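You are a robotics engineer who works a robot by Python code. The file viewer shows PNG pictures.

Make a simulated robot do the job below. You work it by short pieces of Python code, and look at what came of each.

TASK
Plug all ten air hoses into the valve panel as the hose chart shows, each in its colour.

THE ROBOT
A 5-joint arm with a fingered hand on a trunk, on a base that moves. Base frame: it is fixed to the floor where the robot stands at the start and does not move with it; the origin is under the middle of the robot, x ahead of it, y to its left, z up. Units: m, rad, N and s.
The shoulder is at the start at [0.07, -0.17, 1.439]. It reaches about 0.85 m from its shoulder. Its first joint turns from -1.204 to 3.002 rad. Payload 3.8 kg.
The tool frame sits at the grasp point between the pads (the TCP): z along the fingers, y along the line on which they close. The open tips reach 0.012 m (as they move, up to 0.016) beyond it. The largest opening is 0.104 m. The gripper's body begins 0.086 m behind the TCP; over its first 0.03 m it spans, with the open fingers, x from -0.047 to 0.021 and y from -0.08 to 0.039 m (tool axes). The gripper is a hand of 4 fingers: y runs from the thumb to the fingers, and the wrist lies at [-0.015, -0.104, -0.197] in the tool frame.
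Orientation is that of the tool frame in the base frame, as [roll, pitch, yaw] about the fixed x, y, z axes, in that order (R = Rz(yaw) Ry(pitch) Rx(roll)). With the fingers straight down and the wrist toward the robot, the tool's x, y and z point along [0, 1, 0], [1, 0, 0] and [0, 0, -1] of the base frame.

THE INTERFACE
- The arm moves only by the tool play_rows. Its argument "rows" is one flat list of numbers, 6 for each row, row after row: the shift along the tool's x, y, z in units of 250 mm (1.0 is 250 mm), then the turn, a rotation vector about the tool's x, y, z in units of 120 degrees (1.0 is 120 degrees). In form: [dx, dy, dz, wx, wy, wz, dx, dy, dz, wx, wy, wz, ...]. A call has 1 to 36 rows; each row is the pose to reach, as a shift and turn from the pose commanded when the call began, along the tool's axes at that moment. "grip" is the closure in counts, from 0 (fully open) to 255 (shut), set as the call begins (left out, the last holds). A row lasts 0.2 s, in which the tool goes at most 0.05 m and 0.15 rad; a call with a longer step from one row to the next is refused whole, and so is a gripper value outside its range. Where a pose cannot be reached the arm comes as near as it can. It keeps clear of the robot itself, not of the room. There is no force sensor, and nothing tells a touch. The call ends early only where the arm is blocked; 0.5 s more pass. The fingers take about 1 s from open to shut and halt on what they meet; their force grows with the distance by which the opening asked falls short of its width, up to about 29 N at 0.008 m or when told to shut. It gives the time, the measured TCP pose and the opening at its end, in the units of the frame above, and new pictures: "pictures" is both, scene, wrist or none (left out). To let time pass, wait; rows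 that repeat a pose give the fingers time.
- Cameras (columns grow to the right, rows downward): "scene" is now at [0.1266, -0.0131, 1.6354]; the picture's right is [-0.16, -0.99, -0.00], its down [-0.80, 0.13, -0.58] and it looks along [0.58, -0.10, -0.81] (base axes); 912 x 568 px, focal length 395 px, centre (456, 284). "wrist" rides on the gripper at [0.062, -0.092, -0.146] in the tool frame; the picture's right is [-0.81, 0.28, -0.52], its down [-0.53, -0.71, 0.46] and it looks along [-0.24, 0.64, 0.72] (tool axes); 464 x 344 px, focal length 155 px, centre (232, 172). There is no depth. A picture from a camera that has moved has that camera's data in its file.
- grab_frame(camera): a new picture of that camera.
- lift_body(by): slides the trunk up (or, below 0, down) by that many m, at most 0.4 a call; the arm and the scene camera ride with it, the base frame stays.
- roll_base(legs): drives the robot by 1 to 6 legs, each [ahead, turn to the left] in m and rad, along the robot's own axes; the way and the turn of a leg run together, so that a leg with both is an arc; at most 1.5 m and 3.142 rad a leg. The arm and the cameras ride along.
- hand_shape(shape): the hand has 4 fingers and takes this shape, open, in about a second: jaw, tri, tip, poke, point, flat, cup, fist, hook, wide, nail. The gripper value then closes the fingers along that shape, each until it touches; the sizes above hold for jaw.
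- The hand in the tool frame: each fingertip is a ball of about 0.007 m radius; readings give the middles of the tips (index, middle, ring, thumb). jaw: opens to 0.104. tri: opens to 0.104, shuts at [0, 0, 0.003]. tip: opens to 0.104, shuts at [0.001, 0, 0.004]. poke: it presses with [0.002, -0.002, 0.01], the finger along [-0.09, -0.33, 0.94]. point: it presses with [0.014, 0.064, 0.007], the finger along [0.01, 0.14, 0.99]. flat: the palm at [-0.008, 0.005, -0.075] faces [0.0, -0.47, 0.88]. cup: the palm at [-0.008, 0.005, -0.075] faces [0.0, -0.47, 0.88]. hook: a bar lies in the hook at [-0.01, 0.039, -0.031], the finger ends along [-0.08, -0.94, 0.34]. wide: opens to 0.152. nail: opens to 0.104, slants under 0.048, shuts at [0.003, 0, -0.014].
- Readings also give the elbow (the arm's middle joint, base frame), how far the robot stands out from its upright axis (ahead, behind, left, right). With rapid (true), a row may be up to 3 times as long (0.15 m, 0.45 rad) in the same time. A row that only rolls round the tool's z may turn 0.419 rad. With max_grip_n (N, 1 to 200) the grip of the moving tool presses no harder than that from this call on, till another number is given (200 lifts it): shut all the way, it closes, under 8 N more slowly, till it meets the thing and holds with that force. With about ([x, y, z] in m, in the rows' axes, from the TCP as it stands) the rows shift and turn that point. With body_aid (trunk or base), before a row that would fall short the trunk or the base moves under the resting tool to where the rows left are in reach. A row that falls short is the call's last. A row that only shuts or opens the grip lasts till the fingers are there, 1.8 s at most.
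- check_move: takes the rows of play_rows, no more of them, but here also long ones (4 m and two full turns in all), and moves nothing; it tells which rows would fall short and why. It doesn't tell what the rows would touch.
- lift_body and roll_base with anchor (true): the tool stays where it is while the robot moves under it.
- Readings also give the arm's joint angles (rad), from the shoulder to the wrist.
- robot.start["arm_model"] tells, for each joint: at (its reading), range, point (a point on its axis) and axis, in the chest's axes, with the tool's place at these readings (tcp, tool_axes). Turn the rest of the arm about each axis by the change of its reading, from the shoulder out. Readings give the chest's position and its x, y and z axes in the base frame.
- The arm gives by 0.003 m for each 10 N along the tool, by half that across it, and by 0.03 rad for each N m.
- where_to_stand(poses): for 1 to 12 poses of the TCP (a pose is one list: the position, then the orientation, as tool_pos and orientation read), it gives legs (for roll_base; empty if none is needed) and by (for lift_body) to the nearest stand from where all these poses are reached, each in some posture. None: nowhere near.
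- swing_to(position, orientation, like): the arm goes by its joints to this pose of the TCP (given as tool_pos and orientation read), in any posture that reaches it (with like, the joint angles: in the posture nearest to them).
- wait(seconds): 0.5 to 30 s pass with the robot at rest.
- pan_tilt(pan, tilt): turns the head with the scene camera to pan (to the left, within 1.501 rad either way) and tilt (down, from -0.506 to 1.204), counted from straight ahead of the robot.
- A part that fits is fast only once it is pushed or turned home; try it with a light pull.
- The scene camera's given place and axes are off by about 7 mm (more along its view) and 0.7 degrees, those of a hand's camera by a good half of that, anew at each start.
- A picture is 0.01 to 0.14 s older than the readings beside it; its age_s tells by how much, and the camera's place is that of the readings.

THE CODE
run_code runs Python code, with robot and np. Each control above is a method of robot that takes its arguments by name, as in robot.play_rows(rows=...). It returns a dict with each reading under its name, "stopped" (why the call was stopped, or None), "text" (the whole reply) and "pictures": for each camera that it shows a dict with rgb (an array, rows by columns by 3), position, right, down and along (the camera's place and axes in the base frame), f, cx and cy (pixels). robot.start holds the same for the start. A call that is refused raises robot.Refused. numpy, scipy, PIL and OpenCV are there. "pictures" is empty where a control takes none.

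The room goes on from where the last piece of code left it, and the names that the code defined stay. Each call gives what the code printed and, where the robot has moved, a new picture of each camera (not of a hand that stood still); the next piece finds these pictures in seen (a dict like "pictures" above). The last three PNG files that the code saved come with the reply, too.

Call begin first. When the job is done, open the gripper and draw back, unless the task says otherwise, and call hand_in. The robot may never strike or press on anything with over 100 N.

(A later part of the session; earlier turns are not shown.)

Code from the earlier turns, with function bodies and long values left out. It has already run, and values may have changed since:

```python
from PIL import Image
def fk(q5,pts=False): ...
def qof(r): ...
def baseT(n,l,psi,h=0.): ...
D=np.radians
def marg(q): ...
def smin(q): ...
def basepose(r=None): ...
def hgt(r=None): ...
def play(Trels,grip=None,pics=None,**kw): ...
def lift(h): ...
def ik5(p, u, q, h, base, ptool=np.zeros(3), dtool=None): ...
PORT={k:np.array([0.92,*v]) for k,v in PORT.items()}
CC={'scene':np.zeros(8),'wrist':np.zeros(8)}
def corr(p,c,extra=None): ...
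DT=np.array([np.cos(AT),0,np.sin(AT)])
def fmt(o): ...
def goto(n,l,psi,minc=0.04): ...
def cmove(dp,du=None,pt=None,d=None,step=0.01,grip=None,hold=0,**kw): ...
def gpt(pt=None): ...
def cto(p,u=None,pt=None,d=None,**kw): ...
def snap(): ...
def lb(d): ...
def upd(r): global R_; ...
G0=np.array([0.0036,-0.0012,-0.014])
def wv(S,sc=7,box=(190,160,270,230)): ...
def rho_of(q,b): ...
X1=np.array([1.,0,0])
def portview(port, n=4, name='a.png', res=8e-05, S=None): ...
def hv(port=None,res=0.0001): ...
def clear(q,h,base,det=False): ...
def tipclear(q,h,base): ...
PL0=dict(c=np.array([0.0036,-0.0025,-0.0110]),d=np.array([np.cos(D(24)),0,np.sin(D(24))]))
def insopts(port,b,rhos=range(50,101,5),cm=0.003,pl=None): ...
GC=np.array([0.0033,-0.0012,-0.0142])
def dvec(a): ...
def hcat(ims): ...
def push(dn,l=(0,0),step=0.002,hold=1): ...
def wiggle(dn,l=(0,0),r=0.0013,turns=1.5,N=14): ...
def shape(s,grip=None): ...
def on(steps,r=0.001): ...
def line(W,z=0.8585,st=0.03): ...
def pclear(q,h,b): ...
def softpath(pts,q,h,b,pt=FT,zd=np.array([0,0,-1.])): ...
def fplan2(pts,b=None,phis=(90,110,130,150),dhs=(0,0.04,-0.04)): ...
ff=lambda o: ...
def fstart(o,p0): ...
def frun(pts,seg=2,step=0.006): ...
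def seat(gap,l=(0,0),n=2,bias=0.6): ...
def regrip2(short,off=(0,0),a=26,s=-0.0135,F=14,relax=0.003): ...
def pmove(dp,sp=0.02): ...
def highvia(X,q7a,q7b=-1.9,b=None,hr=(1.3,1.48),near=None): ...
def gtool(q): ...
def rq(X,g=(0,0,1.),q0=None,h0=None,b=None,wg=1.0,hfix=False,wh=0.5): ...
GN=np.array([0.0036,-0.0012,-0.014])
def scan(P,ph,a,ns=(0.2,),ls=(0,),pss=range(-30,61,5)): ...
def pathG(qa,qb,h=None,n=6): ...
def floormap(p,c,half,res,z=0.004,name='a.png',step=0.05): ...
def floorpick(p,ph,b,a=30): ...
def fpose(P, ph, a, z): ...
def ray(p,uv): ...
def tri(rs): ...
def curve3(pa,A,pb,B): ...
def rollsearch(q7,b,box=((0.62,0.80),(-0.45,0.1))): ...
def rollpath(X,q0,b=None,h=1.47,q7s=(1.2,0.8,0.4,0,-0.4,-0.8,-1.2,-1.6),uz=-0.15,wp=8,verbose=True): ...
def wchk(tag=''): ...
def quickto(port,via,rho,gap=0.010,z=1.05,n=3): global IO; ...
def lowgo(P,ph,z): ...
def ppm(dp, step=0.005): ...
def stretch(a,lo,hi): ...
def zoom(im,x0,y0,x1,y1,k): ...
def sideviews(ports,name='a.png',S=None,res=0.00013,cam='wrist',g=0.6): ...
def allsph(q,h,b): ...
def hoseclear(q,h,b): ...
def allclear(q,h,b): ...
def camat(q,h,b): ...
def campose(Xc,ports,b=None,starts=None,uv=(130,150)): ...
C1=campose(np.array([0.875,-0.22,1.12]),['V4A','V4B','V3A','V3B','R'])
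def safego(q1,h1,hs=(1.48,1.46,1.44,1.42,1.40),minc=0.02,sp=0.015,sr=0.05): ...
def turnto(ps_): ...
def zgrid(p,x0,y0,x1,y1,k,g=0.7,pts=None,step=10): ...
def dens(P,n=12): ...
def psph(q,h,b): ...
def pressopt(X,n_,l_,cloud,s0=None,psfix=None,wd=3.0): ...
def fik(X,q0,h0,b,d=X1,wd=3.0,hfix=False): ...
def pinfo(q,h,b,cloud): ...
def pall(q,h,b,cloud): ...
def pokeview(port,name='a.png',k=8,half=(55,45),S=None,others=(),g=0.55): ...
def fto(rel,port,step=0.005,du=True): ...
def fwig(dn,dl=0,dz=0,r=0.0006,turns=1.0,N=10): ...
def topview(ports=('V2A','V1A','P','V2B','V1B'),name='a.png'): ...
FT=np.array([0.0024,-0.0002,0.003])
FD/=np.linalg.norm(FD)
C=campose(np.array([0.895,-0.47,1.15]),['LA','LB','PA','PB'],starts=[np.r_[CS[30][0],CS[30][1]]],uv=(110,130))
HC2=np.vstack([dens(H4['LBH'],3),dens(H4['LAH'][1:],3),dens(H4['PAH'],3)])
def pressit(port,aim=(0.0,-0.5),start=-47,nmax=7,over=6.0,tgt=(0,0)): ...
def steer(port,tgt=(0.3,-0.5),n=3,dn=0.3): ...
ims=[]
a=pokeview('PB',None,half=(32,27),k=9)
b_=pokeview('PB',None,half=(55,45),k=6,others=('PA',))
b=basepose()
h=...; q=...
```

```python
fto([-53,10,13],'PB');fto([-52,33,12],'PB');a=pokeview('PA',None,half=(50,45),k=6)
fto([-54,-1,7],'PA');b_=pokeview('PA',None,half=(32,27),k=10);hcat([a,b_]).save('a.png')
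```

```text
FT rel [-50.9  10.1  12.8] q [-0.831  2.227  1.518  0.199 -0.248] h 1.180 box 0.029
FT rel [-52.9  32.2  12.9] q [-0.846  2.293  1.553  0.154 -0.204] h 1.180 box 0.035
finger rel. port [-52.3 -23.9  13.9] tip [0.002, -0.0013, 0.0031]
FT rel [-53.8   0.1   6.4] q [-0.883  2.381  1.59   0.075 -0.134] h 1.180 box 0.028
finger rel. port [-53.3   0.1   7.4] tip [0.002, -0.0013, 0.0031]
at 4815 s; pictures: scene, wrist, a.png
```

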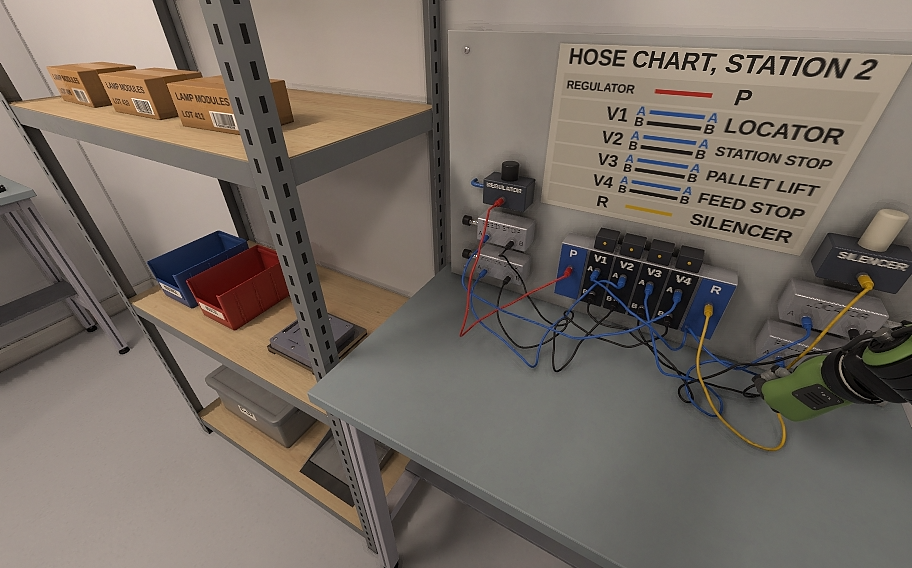

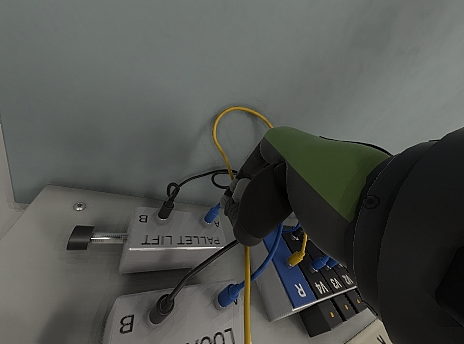

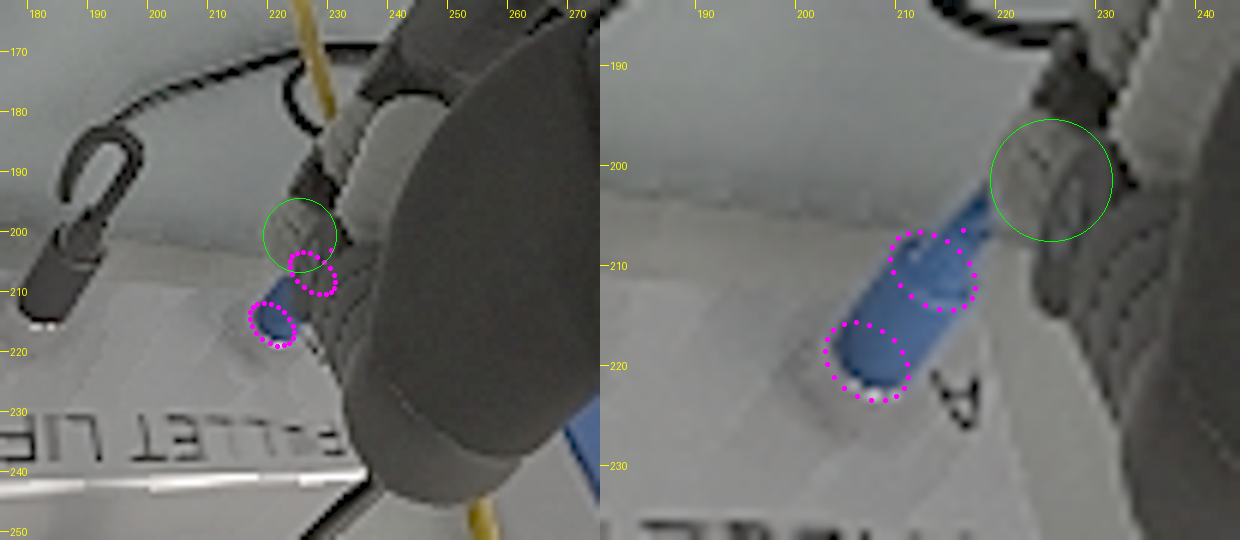

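```python
fto([-49,0,0.5],'PA',step=0.002);pressit('PA',aim=(0.5,-1.0),start=None,over=5.5,nmax=7,tgt=(0,0.5))
```

```text
FT rel [-49.5  -0.8   2.5] q [-0.916  2.409  1.562  0.073 -0.124] h 1.180 box 0.022
finger rel. port [-49.3  -1.9   2.7] tip [0.0033, -0.0009, 0.0031]
press 2.0 moved [ 2.1  0.5 -3.3] tip [0.0019, -0.0004, 0.003] None
finger rel. port [-47.3   0.   -0.5] tip [0.0019, -0.0004, 0.003]
press 2.0 moved [1.3 0.8 1.7] tip [0.0019, -0.0004, 0.003] None
finger rel. port [-46.    0.8   1.2] tip [0.0019, -0.0004, 0.003]
press 2.0 moved [ 4.  -1.4 -2.3] tip [0.002, -0.0006, 0.003] None
finger rel. port [-42.   -0.8  -0.9] tip [0.002, -0.0006, 0.003]
press 2.0 moved [-0.4  2.7 -0.5] tip [0.0018, 0.0011, 0.0033] None
finger rel. port [-42.7   2.7  -2.9] tip [0.0018, 0.0011, 0.0033]
press 2.0 moved [ 1.6 -0.4 -0.2] tip [0.0016, 0.0005, 0.0033] None
finger rel. port [-40.8   2.3  -2.5] tip [0.0016, 0.0005, 0.0033]
press 2.0 moved [ 0.4  0.5 -0.2] tip [0.0021, 0.0021, 0.0027] None
finger rel. port [-41.7   2.8  -4.1] tip [0.0021, 0.0021, 0.0027]
press 2.0 moved [-0.2 -1.2  1. ] tip [0.0043, -0.0068, 0.0002] None
finger rel. port [-40.9  -3.5   4.9] tip [0.0043, -0.0068, 0.0002]
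give 5.1
at 4835 s; pictures: scene, wrist, a.png
```

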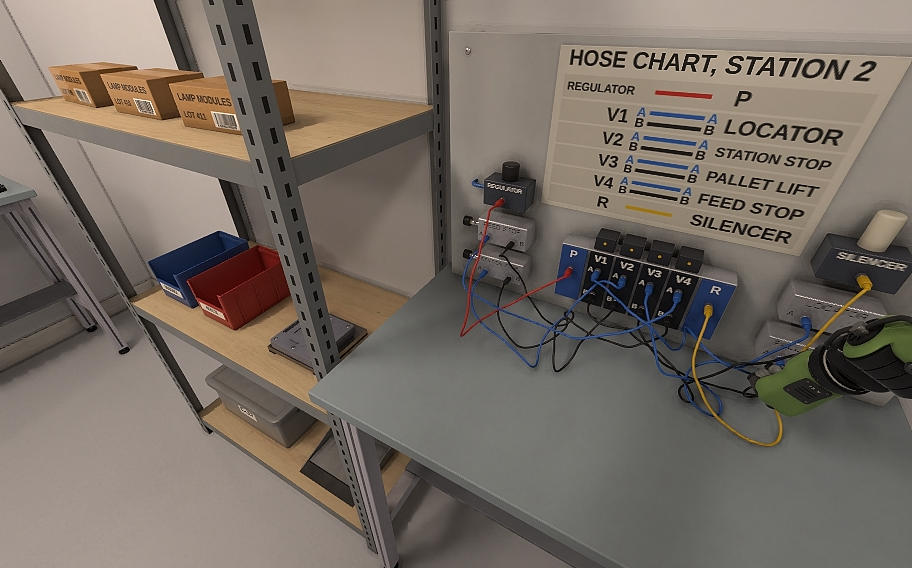

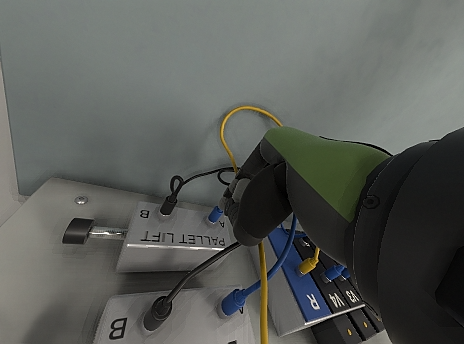

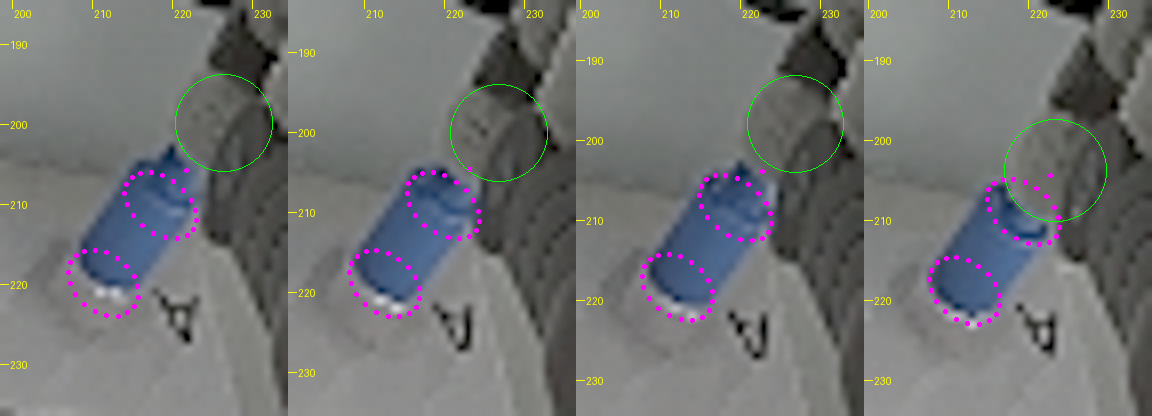

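```python
cmove([-0.011,0,0.001],None,FT,FD,step=0.002,hold=1);fto([-56,-2,9],'PA',step=0.003);a=pokeview('PA',None,half=(32,27),k=9)
fto([-60,25,14],'PB');fto([-64,-10,14],'PB');fto([-70,-45,14],'PB');b_=zoom(snap()['wrist']['rgb'],120,90,320,344,2);hcat([a,b_]).save('a.png');lift(1.24)
```

```text
FT rel [-56.7  -2.6   7.5] q [-0.873  2.367  1.595  0.087 -0.143] h 1.181 box 0.031
finger rel. port [-57.5  -2.    7.7] tip [0.0018, 0.0002, 0.0022]
FT rel [-60.6  24.4  12.9] q [-0.812  2.231  1.581  0.152 -0.241] h 1.181 box 0.043
FT rel [-62.6  -9.3  16.8] q [-0.766  2.101  1.511  0.281 -0.311] h 1.183 box 0.041
FT rel [-70.9 -45.5  13.2] q [-0.71   1.948  1.442  0.407 -0.403] h 1.181 box 0.062
at 4845 s; pictures: scene, wrist, a.png
```

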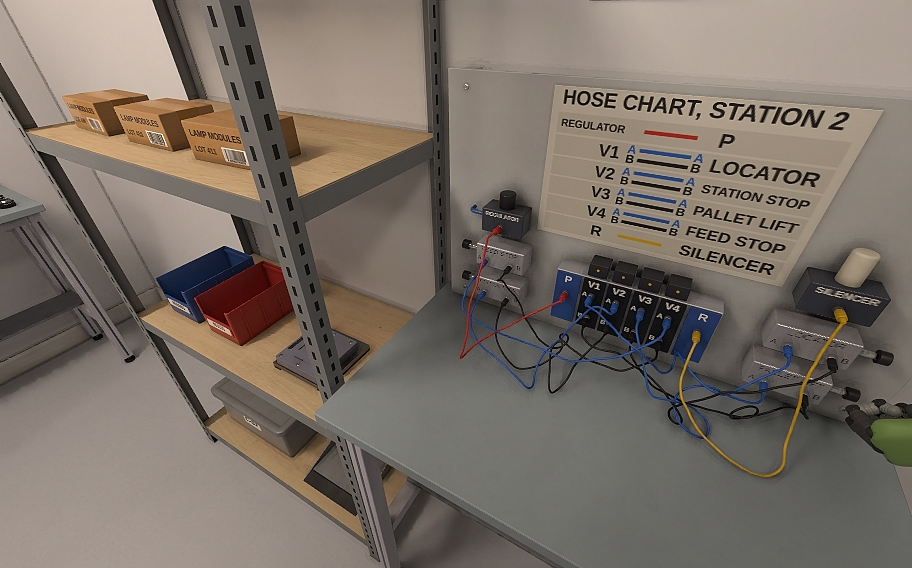

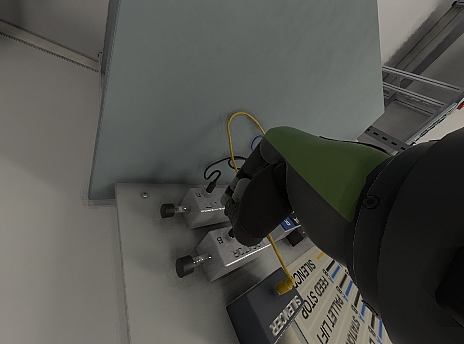

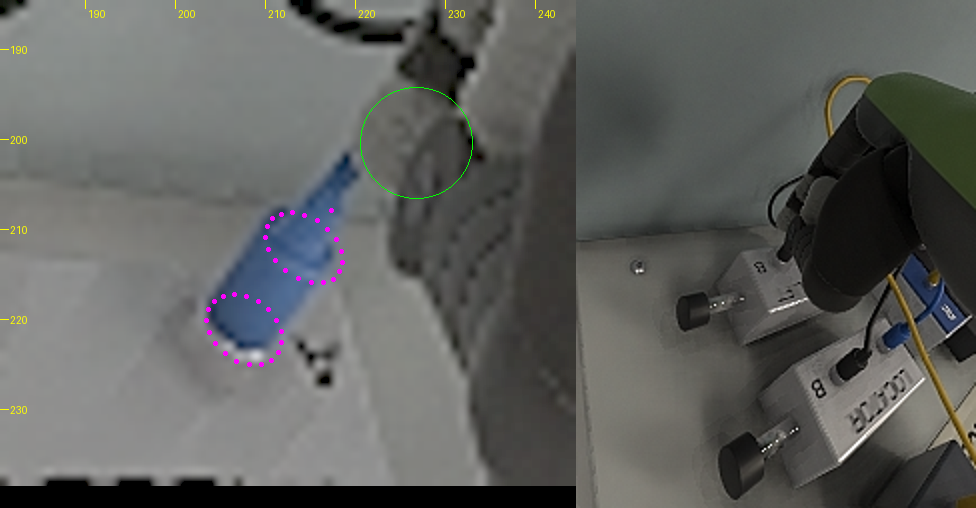

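```python
CR_=C
lift(1.42);assert safego([-0.75,2.0,1.7,0.3,-0.7],1.42,hs=(1.42,1.46),sp=0.02,sr=0.07);turnto(29.5)
if safego(CR_[0],CR_[1]+0.016,hs=(1.44,1.40,1.48),sp=0.02,sr=0.07):
    L=[]
    for dz in (0,-0.007):
        if dz: lb(dz)
        L.append(sideviews(['SIL','LA','LB','PA','PB'],None,res=0.00011,g=0.55))
    Image.fromarray(np.vstack(L)).save('a.png')
```

```text
via h 1.42 c 0.087
t=4849 base n 0.119 l -0.179 psi 23.0 h 1.420 q [-0.745  1.998  1.698  0.305 -0.695] tcp [ 0.7826 -0.3467  1.151 ] w 0.0 out [0.553, 0.272, 0.309, 0.556]
turn clear 0.094
t=4850 base n 0.118 l -0.179 psi 29.5 h 1.421 q [-0.745  2.     1.7    0.305 -0.693] tcp [ 0.7959 -0.2703  1.1521] w 0.0 out [0.553, 0.272, 0.309, 0.556]
via h 1.44 c 0.039
t=4856 base n 0.119 l -0.179 psi 29.5 h 1.266 q [-0.958  2.211  0.855  1.452 -1.168] tcp [ 0.8196 -0.3454  1.0916] w 0.0 out [0.542, 0.272, 0.309, 0.672]
cam [ 0.885 -0.471  1.2  ]
cam [ 0.885 -0.472  1.194]
at 4857 s; pictures: scene, wrist, a.png
```

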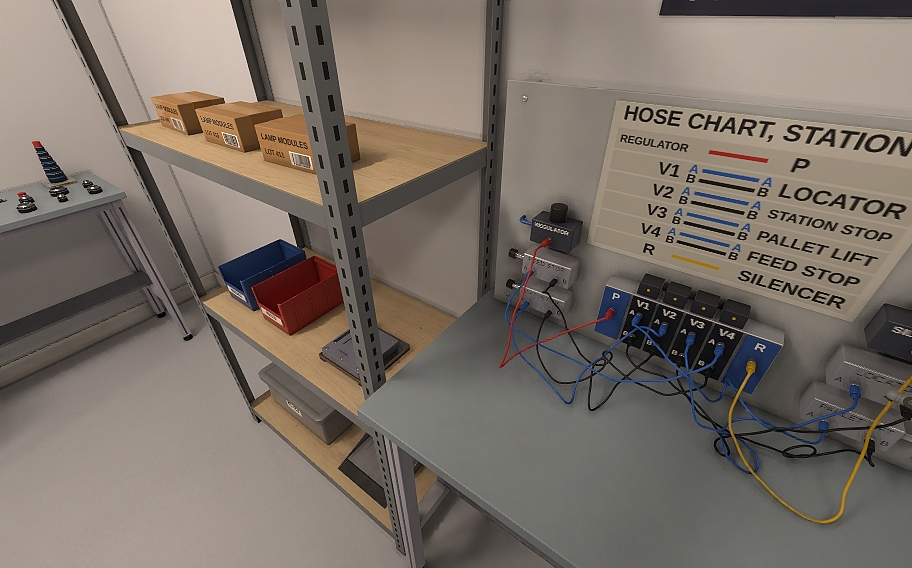

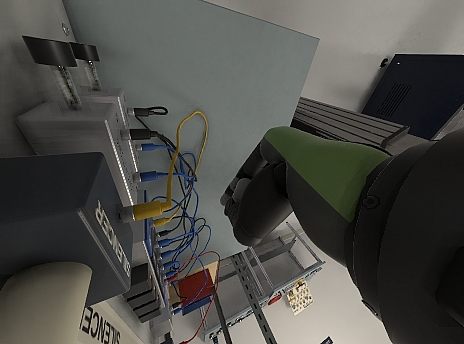

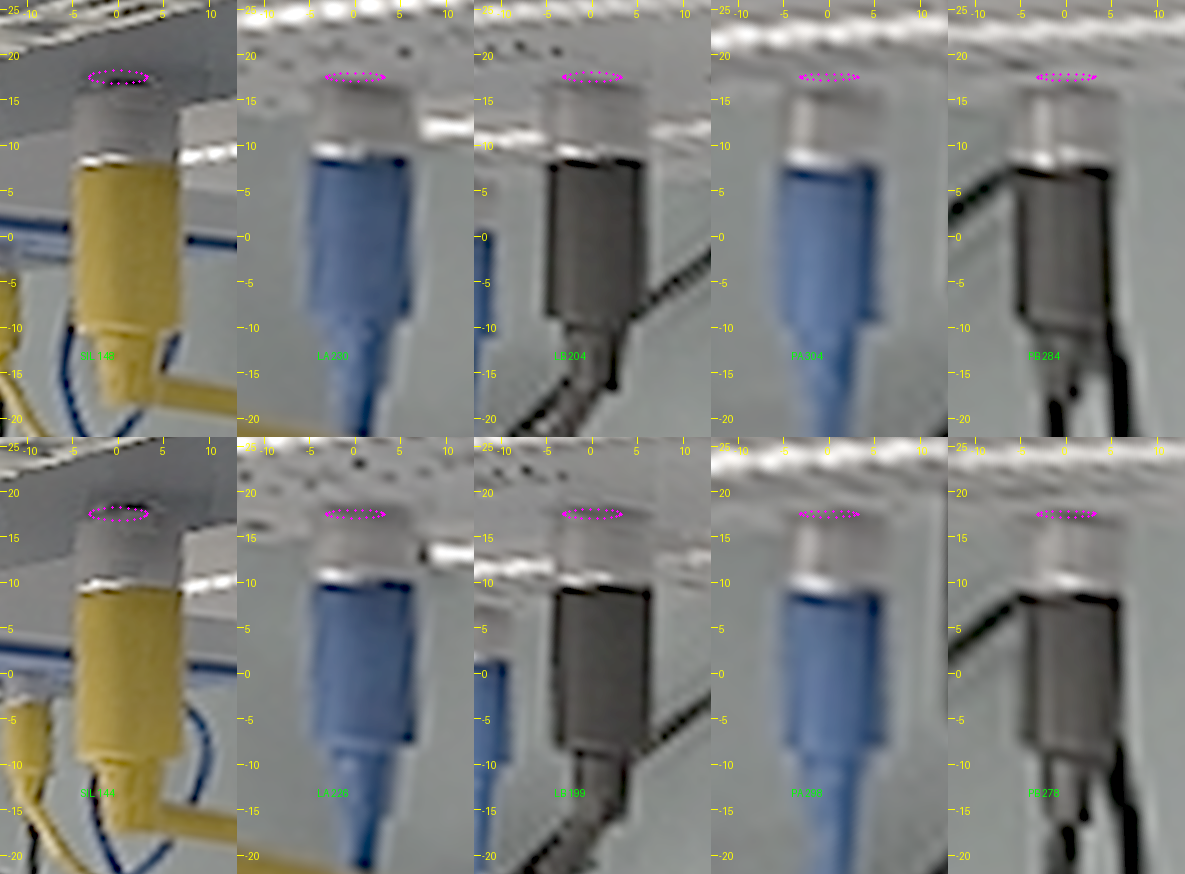

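```python
print(GC,GN,G0,PL0,DT)
b=basepose()
for ps_ in (25,29.5,35): print(ps_,[fmt(o) for o in insopts('SIL',(b[0],b[1],D(ps_)),rhos=range(60,106,10))])
```

```text
[ 0.0033 -0.0012 -0.0142] [ 0.0036 -0.0012 -0.014 ] [ 0.0036 -0.0012 -0.014 ] {'c': array([ 0.0036, -0.0025, -0.011 ]), 'd': array([0.9135, 0.    , 0.4067])} [0.866 0.    0.5  ]
25 []
29.5 ['rho=60 q=[-1.01  2.2   1.02  0.71 -1.64] h=1.323 c=0.031 fc=-0.003 vis=1.288 m=0.141 s=0.067']
35 ['rho=60 q=[-1.05  2.05  1.01  0.66 -1.71] h=1.369 c=0.031 fc=-0.003 vis=1.441 m=0.101 s=0.075', 'rho=70 q=[-0.89  1.98  0.97  0.82 -1.7 ] h=1.312 c=0.027 fc=-0.003 vis=10.04 m=0.259 s=0.065']
at 4857 s; pictures: none, as the robot has not moved
```

```python
lift(1.42);assert safego([-0.75,1.9,2.0,0.3,-1.5],1.42,hs=(1.42,1.46),sp=0.02,sr=0.07)
goto(0.191,-0.150,30.7,minc=0.03)
shape('nail');play([np.eye(4)]*2,grip=200,max_grip_n=20);print(R_['width'],R_['fingertips'])
b=basepose();PL=dict(c=GC+0.002*dvec(26),d=dvec(26))
I=insopts('SIL',b,rhos=range(70,101,5),pl=PL);print([fmt(o) for o in I]);IO=min(I,key=lambda o:abs(o['rho']-85))
T=baseT(*b,IO['h'])@fk(IO['q']);side=-T[:3,2]-(-T[:3,2]@X1)*X1;side/=np.linalg.norm(side);print('side',side)
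c0=PORT['SIL']-[0.0185,0,0];q=IO['q'];QQ=[]
for bk,sd in ((0,0),(0,0.02),(0.003,0.04),(0.02,0.045),(0.04,0.05)):
    q,e=ik5(c0-bk*X1+sd*side,X1,q,IO['h'],b,PL['c'],PL['d']);QQ.append(q);print(np.round(q,2),e<1e-4,'m %.2f s %.3f'%(marg(q),smin(q)),clear(q,IO['h'],b,True),'tip %.3f rho %.0f'%(tipclear(q,IO['h'],b),rho_of(q,b)))
```

```text
via h 1.42 c 0.056
NOTE: ["out of reach, approached as far as the arm can: row 11 (row 11: the arm can't take that pose from this posture; short by 0.011 m and 0.017 rad)"]
jmove off: at [-0.801  1.969  1.738  0.555 -1.433] wanted [-0.75  1.9   2.    0.3  -1.5 ] dh 0.003
t=4864 base n 0.119 l -0.178 psi 29.5 h 1.419 q [-0.744  1.902  2.011  0.291 -1.491] tcp [ 0.6549 -0.1788  1.1485] w 0.0 out [0.48, 0.272, 0.309, 0.565]
t=4866 base n 0.190 l -0.152 psi 30.8 h 1.418 q [-0.744  1.902  2.009  0.293 -1.489] tcp [ 0.7256 -0.1402  1.1477] w 0.0 out [0.48, 0.272, 0.309, 0.565]
0.0222 [[0.0031, 0.0178, -0.0138], [-0.009, -0.0041, -0.047], [-0.0248, -0.0064, -0.0553], [0.0019, -0.0187, -0.0154]]
['rho=70 q=[-0.91  1.87  1.27  0.53 -1.84] h=1.397 c=0.03 fc=-0.003 vis=6.854 m=0.24 s=0.093', 'rho=75 q=[-0.85  1.83  1.25  0.61 -1.84] h=1.379 c=0.028 fc=-0.003 vis=9.175 m=0.302 s=0.091', 'rho=80 q=[-0.79  1.79  1.23  0.69 -1.83] h=1.36 c=0.027 fc=-0.003 vis=9.534 m=0.364 s=0.089', 'rho=85 q=[-0.73  1.75  1.21  0.77 -1.81] h=1.341 c=0.026 fc=-0.003 vis=9.912 m=0.425 s=0.088', 'rho=90 q=[-0.67  1.71  1.19  0.84 -1.79] h=1.323 c=0.026 fc=-0.003 vis=10.307 m=0.487 s=0.086', 'rho=95 q=[-0.6   1.67  1.17  0.91 -1.76] h=1.303 c=0.026 fc=-0.003 vis=10.714 m=0.55 s=0.084']
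side [ 0.     -0.9962  0.0872]
[-0.71  1.72  1.21  0.78 -1.82] True m 0.44 s 0.089 (0.0295, 'sil', 7) tip -0.011 rho 87
[-0.71  1.71  1.15  0.85 -1.83] True m 0.44 s 0.086 (0.0371, 'sil', 7) tip -0.011 rho 87
[-0.71  1.68  1.08  0.92 -1.85] True m 0.44 s 0.084 (0.0522, 'sil', 7) tip -0.008 rho 88
[-0.64  1.58  1.06  1.02 -1.86] True m 0.51 s 0.089 (0.0707, 'sil', 7) tip 0.009 rho 96
[-0.55  1.45  1.02  1.15 -1.85] True m 0.61 s 0.098 (0.0924, 'sil', 7) tip 0.030 rho 107
at 4870 s; pictures: scene, wrist
```

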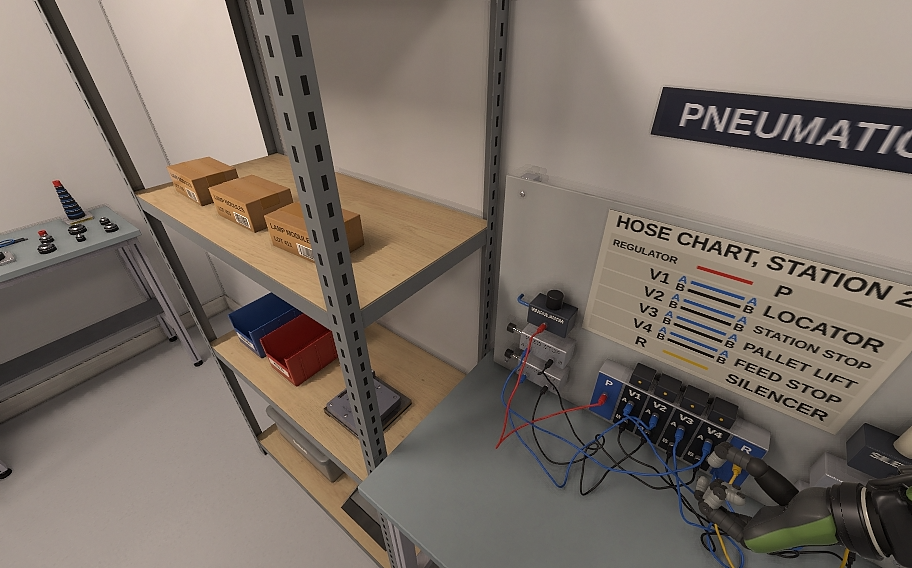

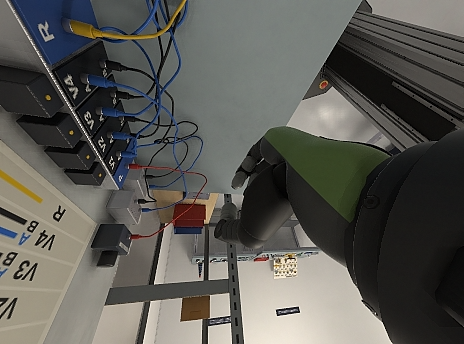

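```python
assert safego(QQ[-1],IO['h'],hs=(1.44,1.42,1.48),sp=0.015,sr=0.05)
lb(PORT['SIL'][2]+0.05*side[2]-gpt(PL['c'])[2])
cto(c0-0.02*X1+0.045*side,X1,PL['c'],PL['d'],step=0.008);cto(c0-0.002*X1+0.035*side,X1,PL['c'],PL['d'],step=0.006)
cto(c0+0.016*side,X1,PL['c'],PL['d'],step=0.004);print((gpt(PL['c'])-c0)*1e3)
a=portview('SIL',2,None,res=0.000116);hcat([a,wv(snap(),5)]).save('a.png')
```

```text
via h 1.44 c 0.026
t=4877 base n 0.191 l -0.151 psi 30.8 h 1.340 q [-0.543  1.452  1.023  1.148 -1.852] tcp [ 0.8587 -0.4085  1.1049] w 0.0222 out [0.448, 0.272, 0.309, 0.744]
[  0.9344 -15.7554   1.5924]
at 4884 s; pictures: scene, wrist, a.png
```

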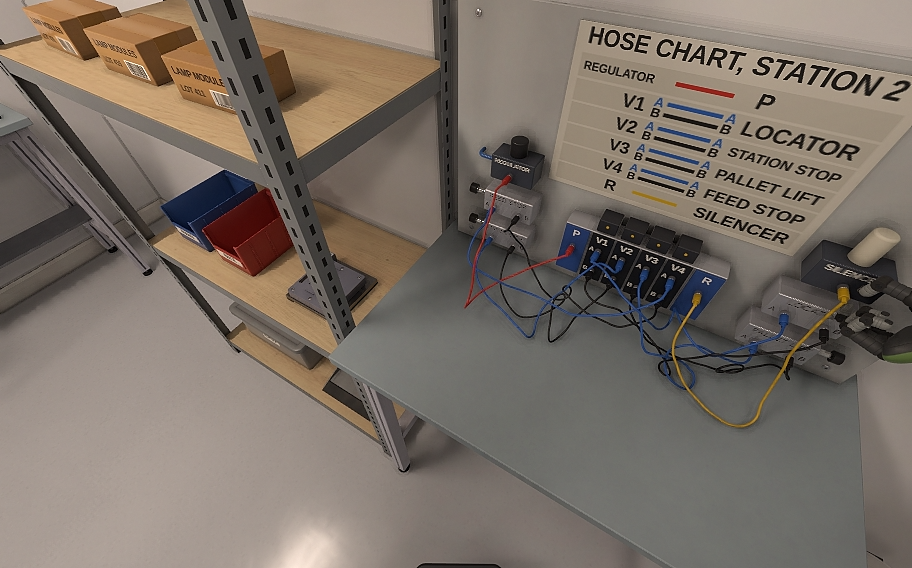

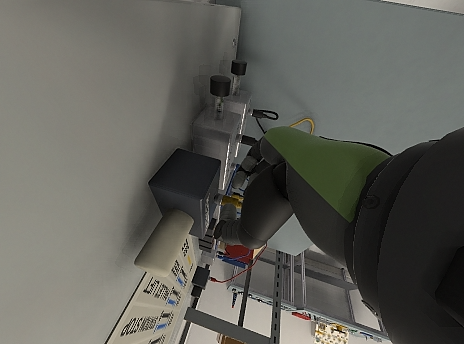

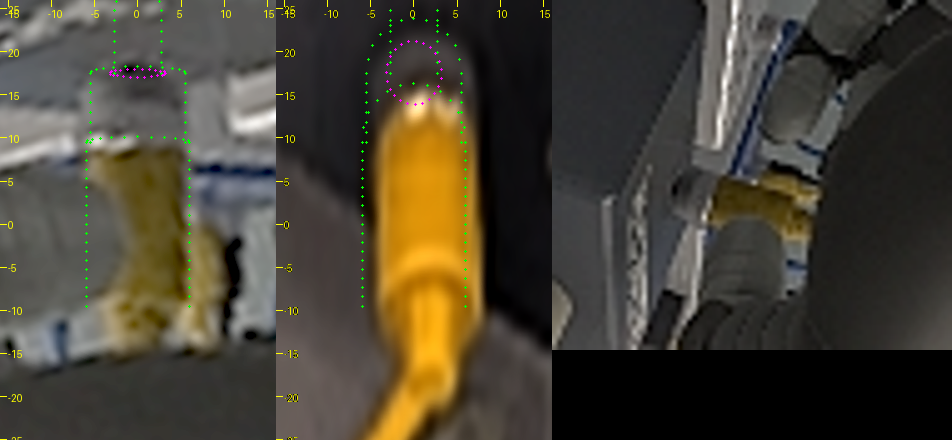

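```python
cto(c0+0.0012*side-0.001*X1,X1,PL['c'],PL['d'],step=0.004);print((gpt(PL['c'])-c0)*1e3,rho_of(qof(R_),basepose()))
i0=portview('SIL',2,None,res=0.000125)
play([np.eye(4)],grip=255,max_grip_n=4);play([np.eye(4)]*2,grip=255,max_grip_n=12);print('w',R_['width'])
hcat([i0,portview('SIL',2,None,res=0.000125)]).save('a.png')
```

```text
[-1.3133 -0.7983  0.6065] 87.87726873801125
w 0.0052
at 4893 s; pictures: scene, wrist, a.png
```

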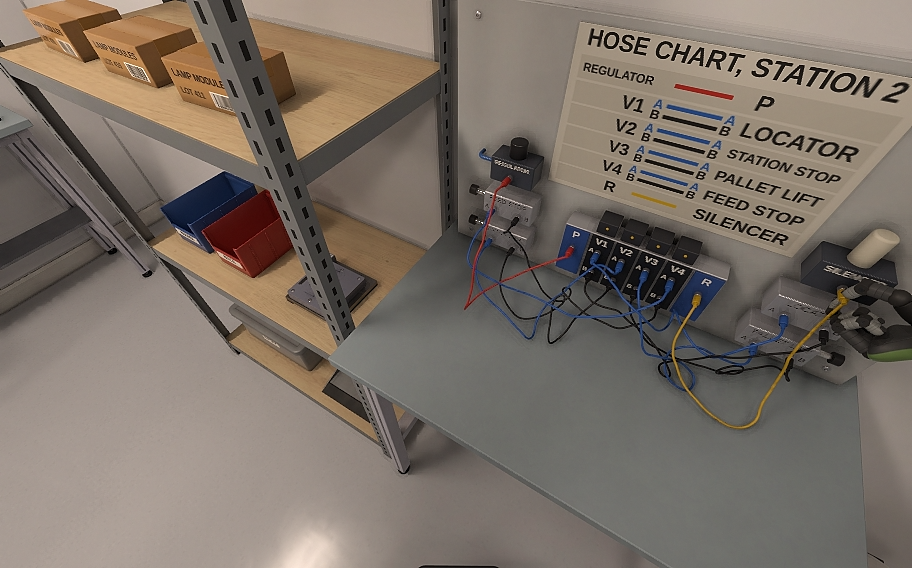

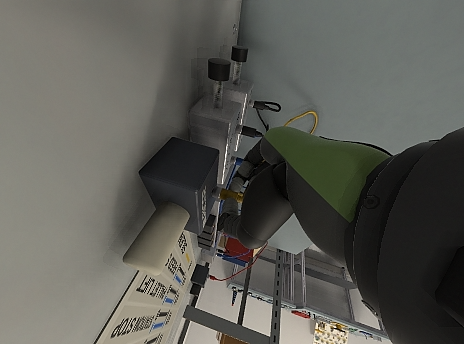

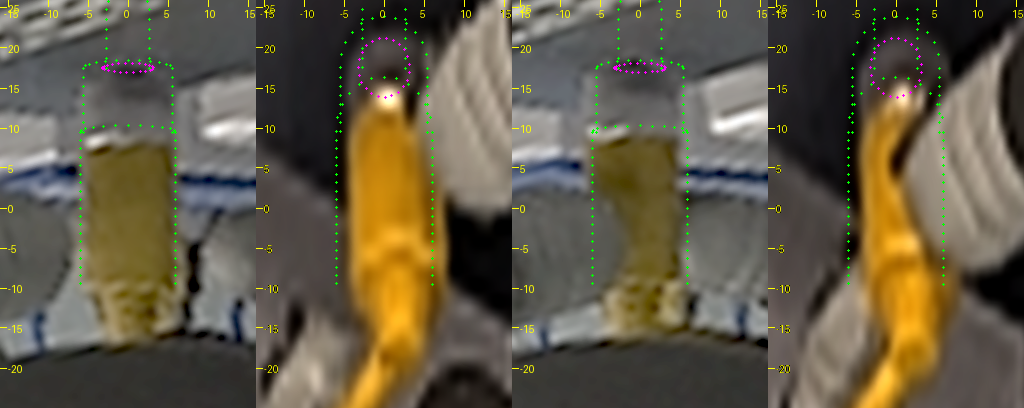

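```python
play([np.eye(4)],grip=255,max_grip_n=22);on([(3,(0.3,-0.4)),(2.5,(0,0)),(2.0,(0,0))],r=0.0006);print(R_['width'])
```

```text
wiggle 3.0 -> tip [ 9.4 -0.4 -0.1] w 0.0045
wiggle 2.5 -> tip [ 9.4 -1.7 -1. ] w 0.0046
wiggle 2.0 -> tip [10.7 -1.3 -0.6] w 0.0046
(0.0282, 'sil', 7) rho 85
0.0049
at 4906 s; pictures: scene, wrist, a.png
```

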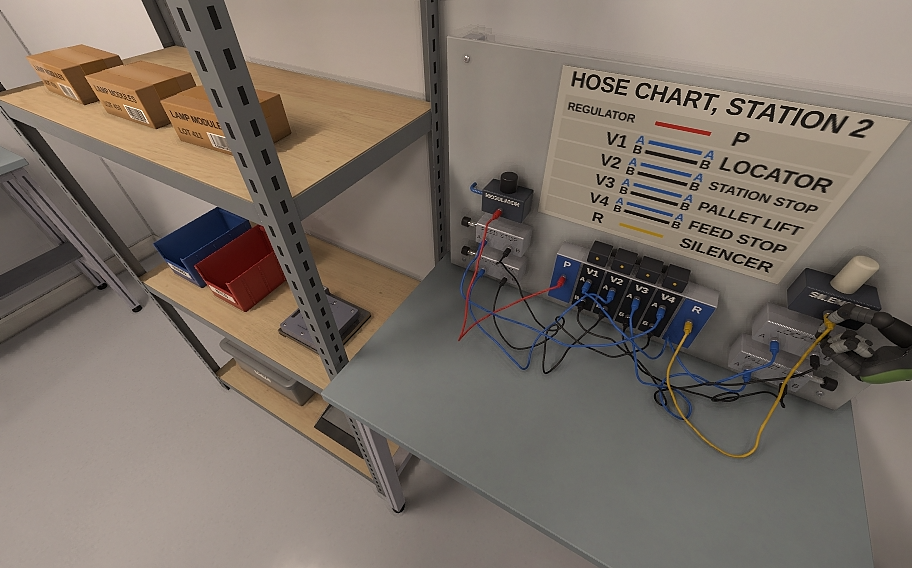

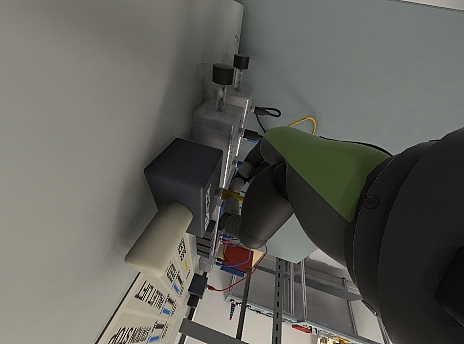

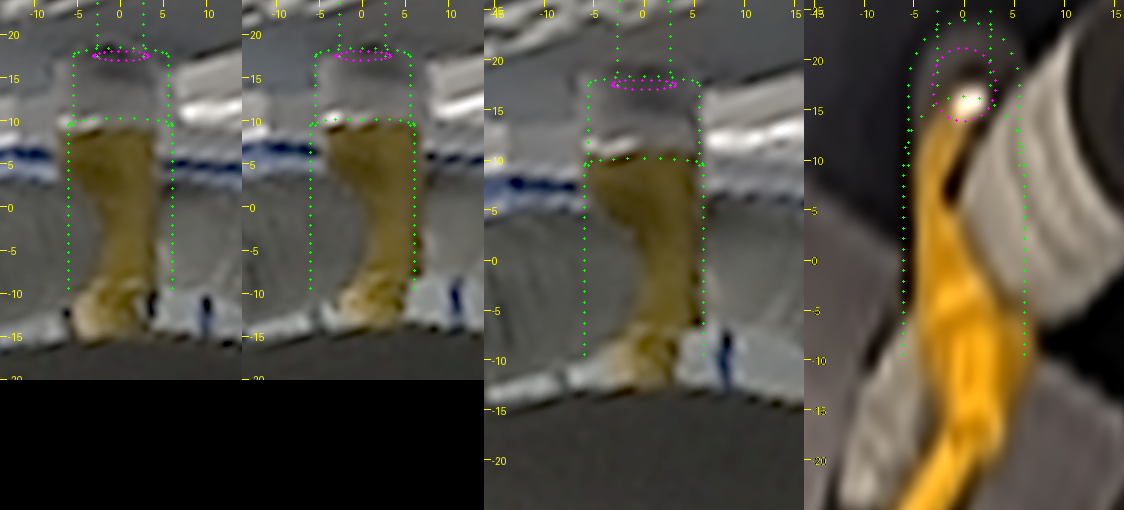

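```python
wiggle(0.0015,(0,0),r=0.0005);i0=hv(res=0.000116);push(-0.003);play([np.eye(4)]*2,grip=200)
cto(c0+0.018*side-0.001*X1,X1,PL['c'],PL['d'],step=0.004)
a=portview('SIL',3,None,res=0.000116);hcat([i0,a]).save('a.png')
```

```text
wiggle 1.5 -> tip [11.4 -0.3 -0.3] w 0.005
push -3.0 -> tip [10.9 -0.4 -0.4] w 0.0049
at 4916 s; pictures: scene, wrist, a.png
```

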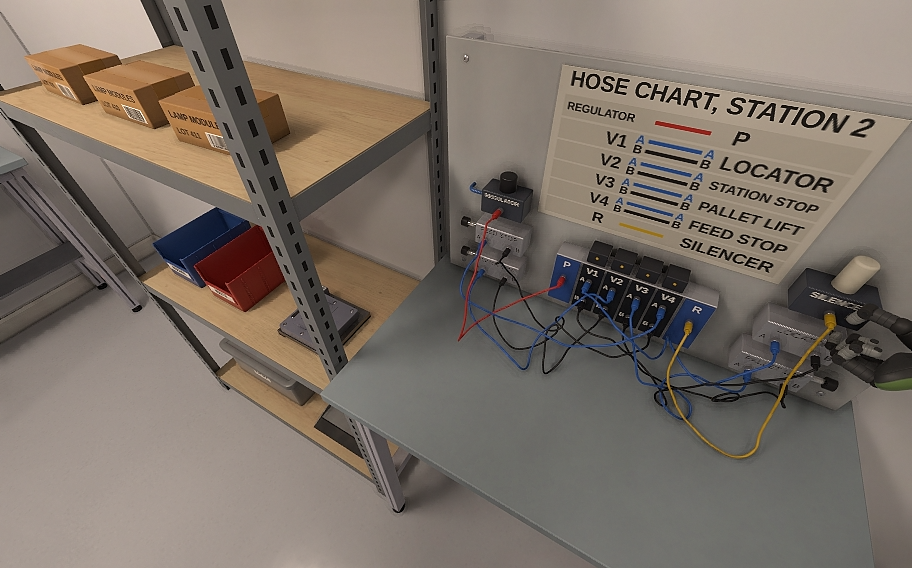

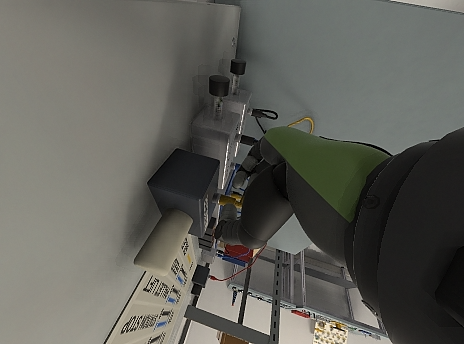

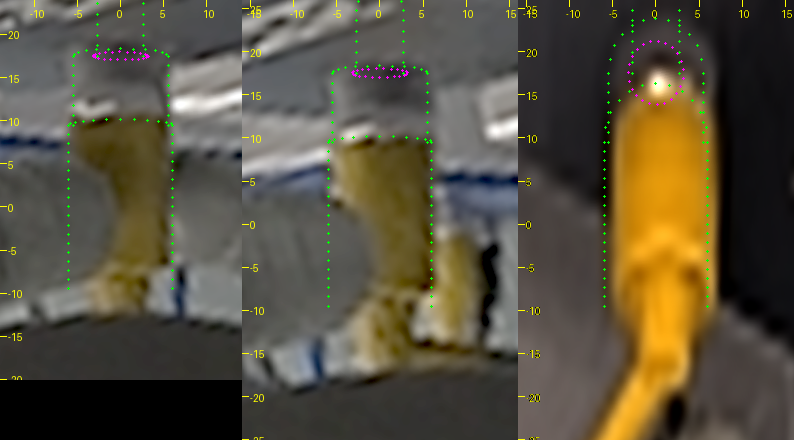

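```python
cto(c0-0.002*X1+0.036*side,X1,PL['c'],PL['d'],step=0.006);cto(c0-0.02*X1+0.046*side,X1,PL['c'],PL['d'],step=0.008);cto(c0-0.04*X1+0.05*side,X1,PL['c'],PL['d'],step=0.008)
play([np.eye(4)],grip=210)
assert safego([-0.7,2.0,1.8,0.5,-0.8],1.42,hs=(1.44,1.48),sp=0.015,sr=0.05)
turnto(70)
C=campose(np.array([0.89,0.085,1.14]),['FA','FB','SA','SB'],starts=[[-0.65,2.02,1.37,0.79,-0.61,1.267],[-0.53,1.84,1.55,0.51,-0.52,1.28]],uv=(100,110));CL=C
if safego(C[0],C[1]+0.012,hs=(1.42,1.38),sp=0.02,sr=0.07):
    S=snap();pw3=corr(S['wrist'],CC['wrist']);a=sideviews(['REG','FA','FB','SA','SB'],None,S,res=0.00011);Image.fromarray(a).save('a.png');zgrid(pw3,40,0,270,220,5).save('b.png')
```

```text
via h 1.44 c 0.027
t=4927 base n 0.189 l -0.151 psi 30.8 h 1.421 q [-0.698  2.004  1.803  0.497 -0.803] tcp [ 0.7973 -0.171   1.169 ] w 0.0184 out [0.526, 0.272, 0.309, 0.548]
turn clear 0.108
t=4930 base n 0.191 l -0.150 psi 70.5 h 1.421 q [-0.7    2.004  1.803  0.496 -0.803] tcp [0.6718 0.2214 1.1667] w 0.0184 out [0.526, 0.272, 0.309, 0.549]
cost 0.00 [-0.54  1.95  1.44  0.72 -0.54] h 1.246 cam [0.89  0.083 1.141] clear 0.035 tcp [0.816 0.234 1.086] [[118.0, 147.0], [90.0, 80.0], [105.0, 97.0], [80.0, 33.0]]
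via h 1.42 c 0.043
t=4935 base n 0.191 l -0.151 psi 70.5 h 1.255 q [-0.541  1.957  1.436  0.723 -0.532] tcp [0.8149 0.2351 1.0972] w 0.0184 out [0.576, 0.272, 0.309, 0.618]
cam [0.89  0.081 1.153]
at 4935 s; pictures: scene, wrist, a.png, b.png
```

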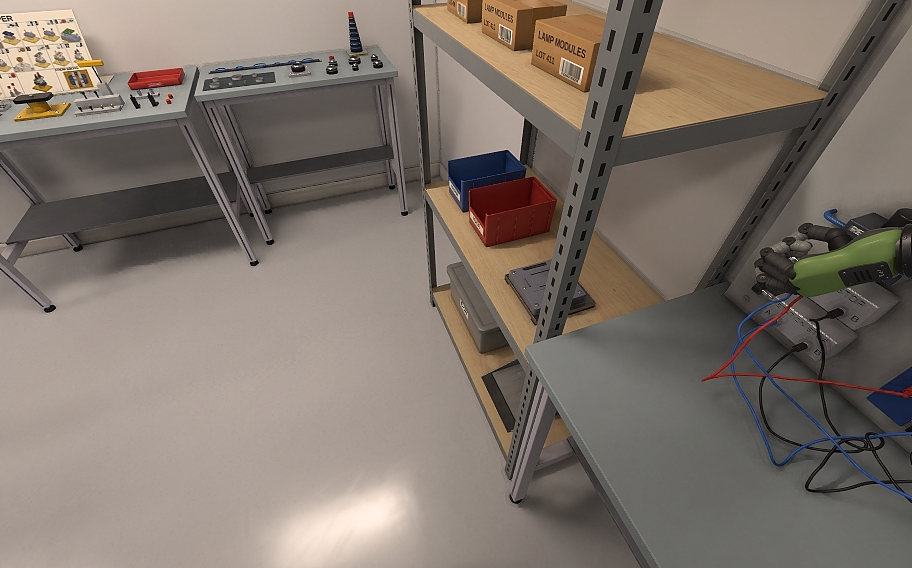

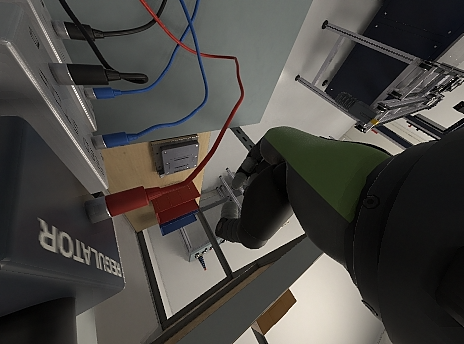

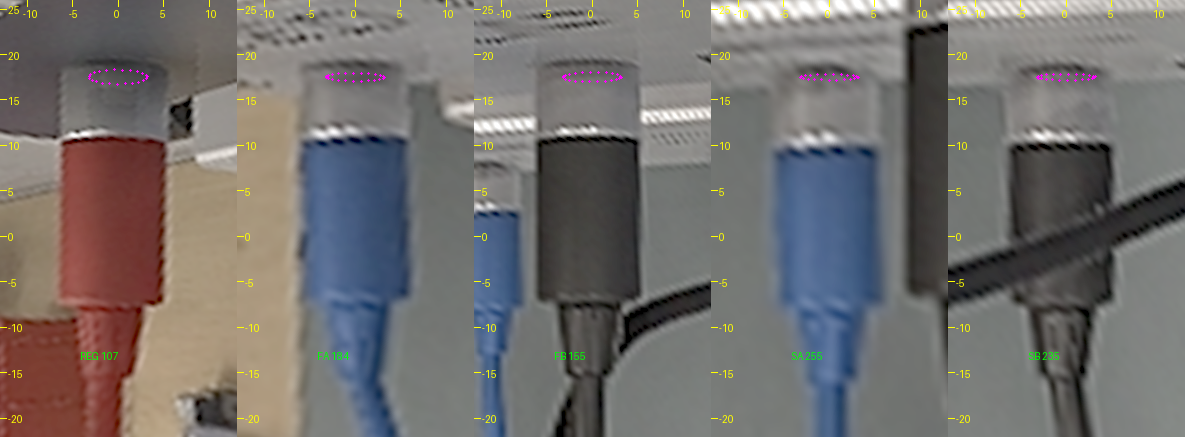

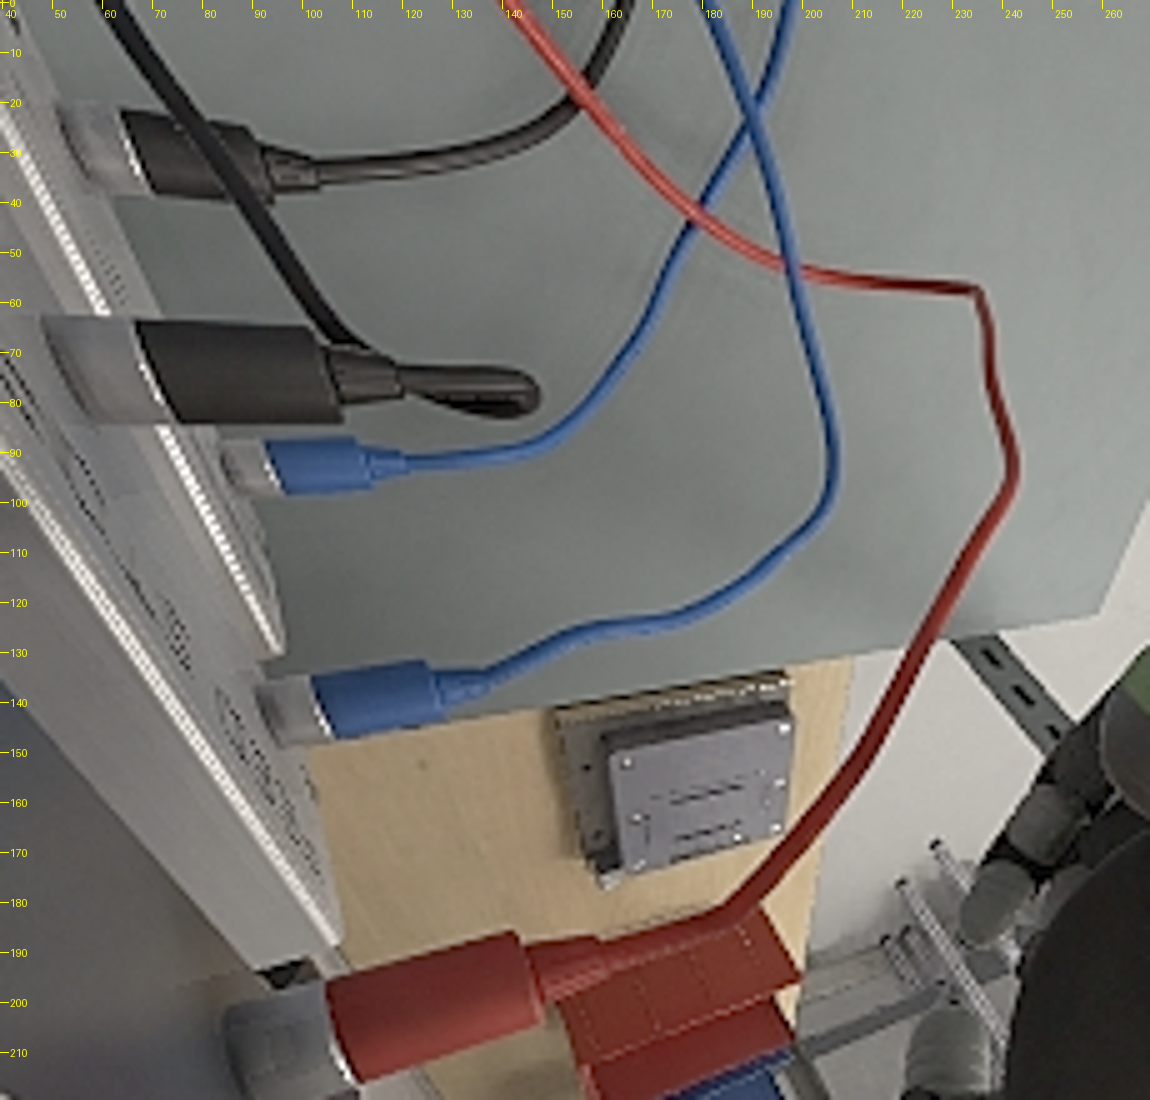

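```python
assert safego([-0.7,2.05,1.75,0.6,-0.7],1.42,hs=(1.42,1.44),sp=0.02,sr=0.07);turnto(30.7)
C=campose(np.array([0.88,-0.26,1.15]),['V4A','V4B','V3A','V3B','R'],starts=[np.r_[C1[0],C1[1]],[-0.85,2.2,1.4,1.1,-1.2,1.3]],uv=(110,130))
if safego(C[0],C[1]+0.005,hs=(1.42,1.46),sp=0.02,sr=0.07):
    S=snap();a=sideviews(['R','V4A','V3A','V2A','V1A','P'],None,S);b_=sideviews(['R','V4B','V3B','V2B','V1B','P'],None,S,g=0.45);Image.fromarray(np.vstack([a,b_])).save('a.png')
```

```text
via h 1.42 c 0.044
t=4939 base n 0.191 l -0.151 psi 70.5 h 1.422 q [-0.703  2.044  1.758  0.583 -0.709] tcp [0.6747 0.2211 1.1728] w 0.0184 out [0.529, 0.272, 0.309, 0.542]
turn clear 0.099
t=4942 base n 0.191 l -0.151 psi 31.1 h 1.422 q [-0.703  2.044  1.756  0.585 -0.709] tcp [ 0.7994 -0.1711  1.174 ] w 0.0184 out [0.529, 0.272, 0.309, 0.542]
cost 0.02 [-0.91  2.37  1.42  1.26 -1.2 ] h 1.302 cam [ 0.88  -0.262  1.159] clear 0.035 tcp [ 0.756 -0.169  1.075] [[28.0, 150.0], [38.0, 122.0], [33.0, 198.0], [40.0, 164.0], [25.0, 75.0]]
via h 1.42 c 0.040
t=4947 base n 0.191 l -0.149 psi 31.1 h 1.309 q [-0.908  2.367  1.424  1.262 -1.19 ] tcp [ 0.7561 -0.167   1.0822] w 0.0184 out [0.56, 0.272, 0.309, 0.517]
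cam [ 0.881 -0.261  1.166]
cam [ 0.881 -0.261  1.166]
at 4947 s; pictures: scene, wrist, a.png
```

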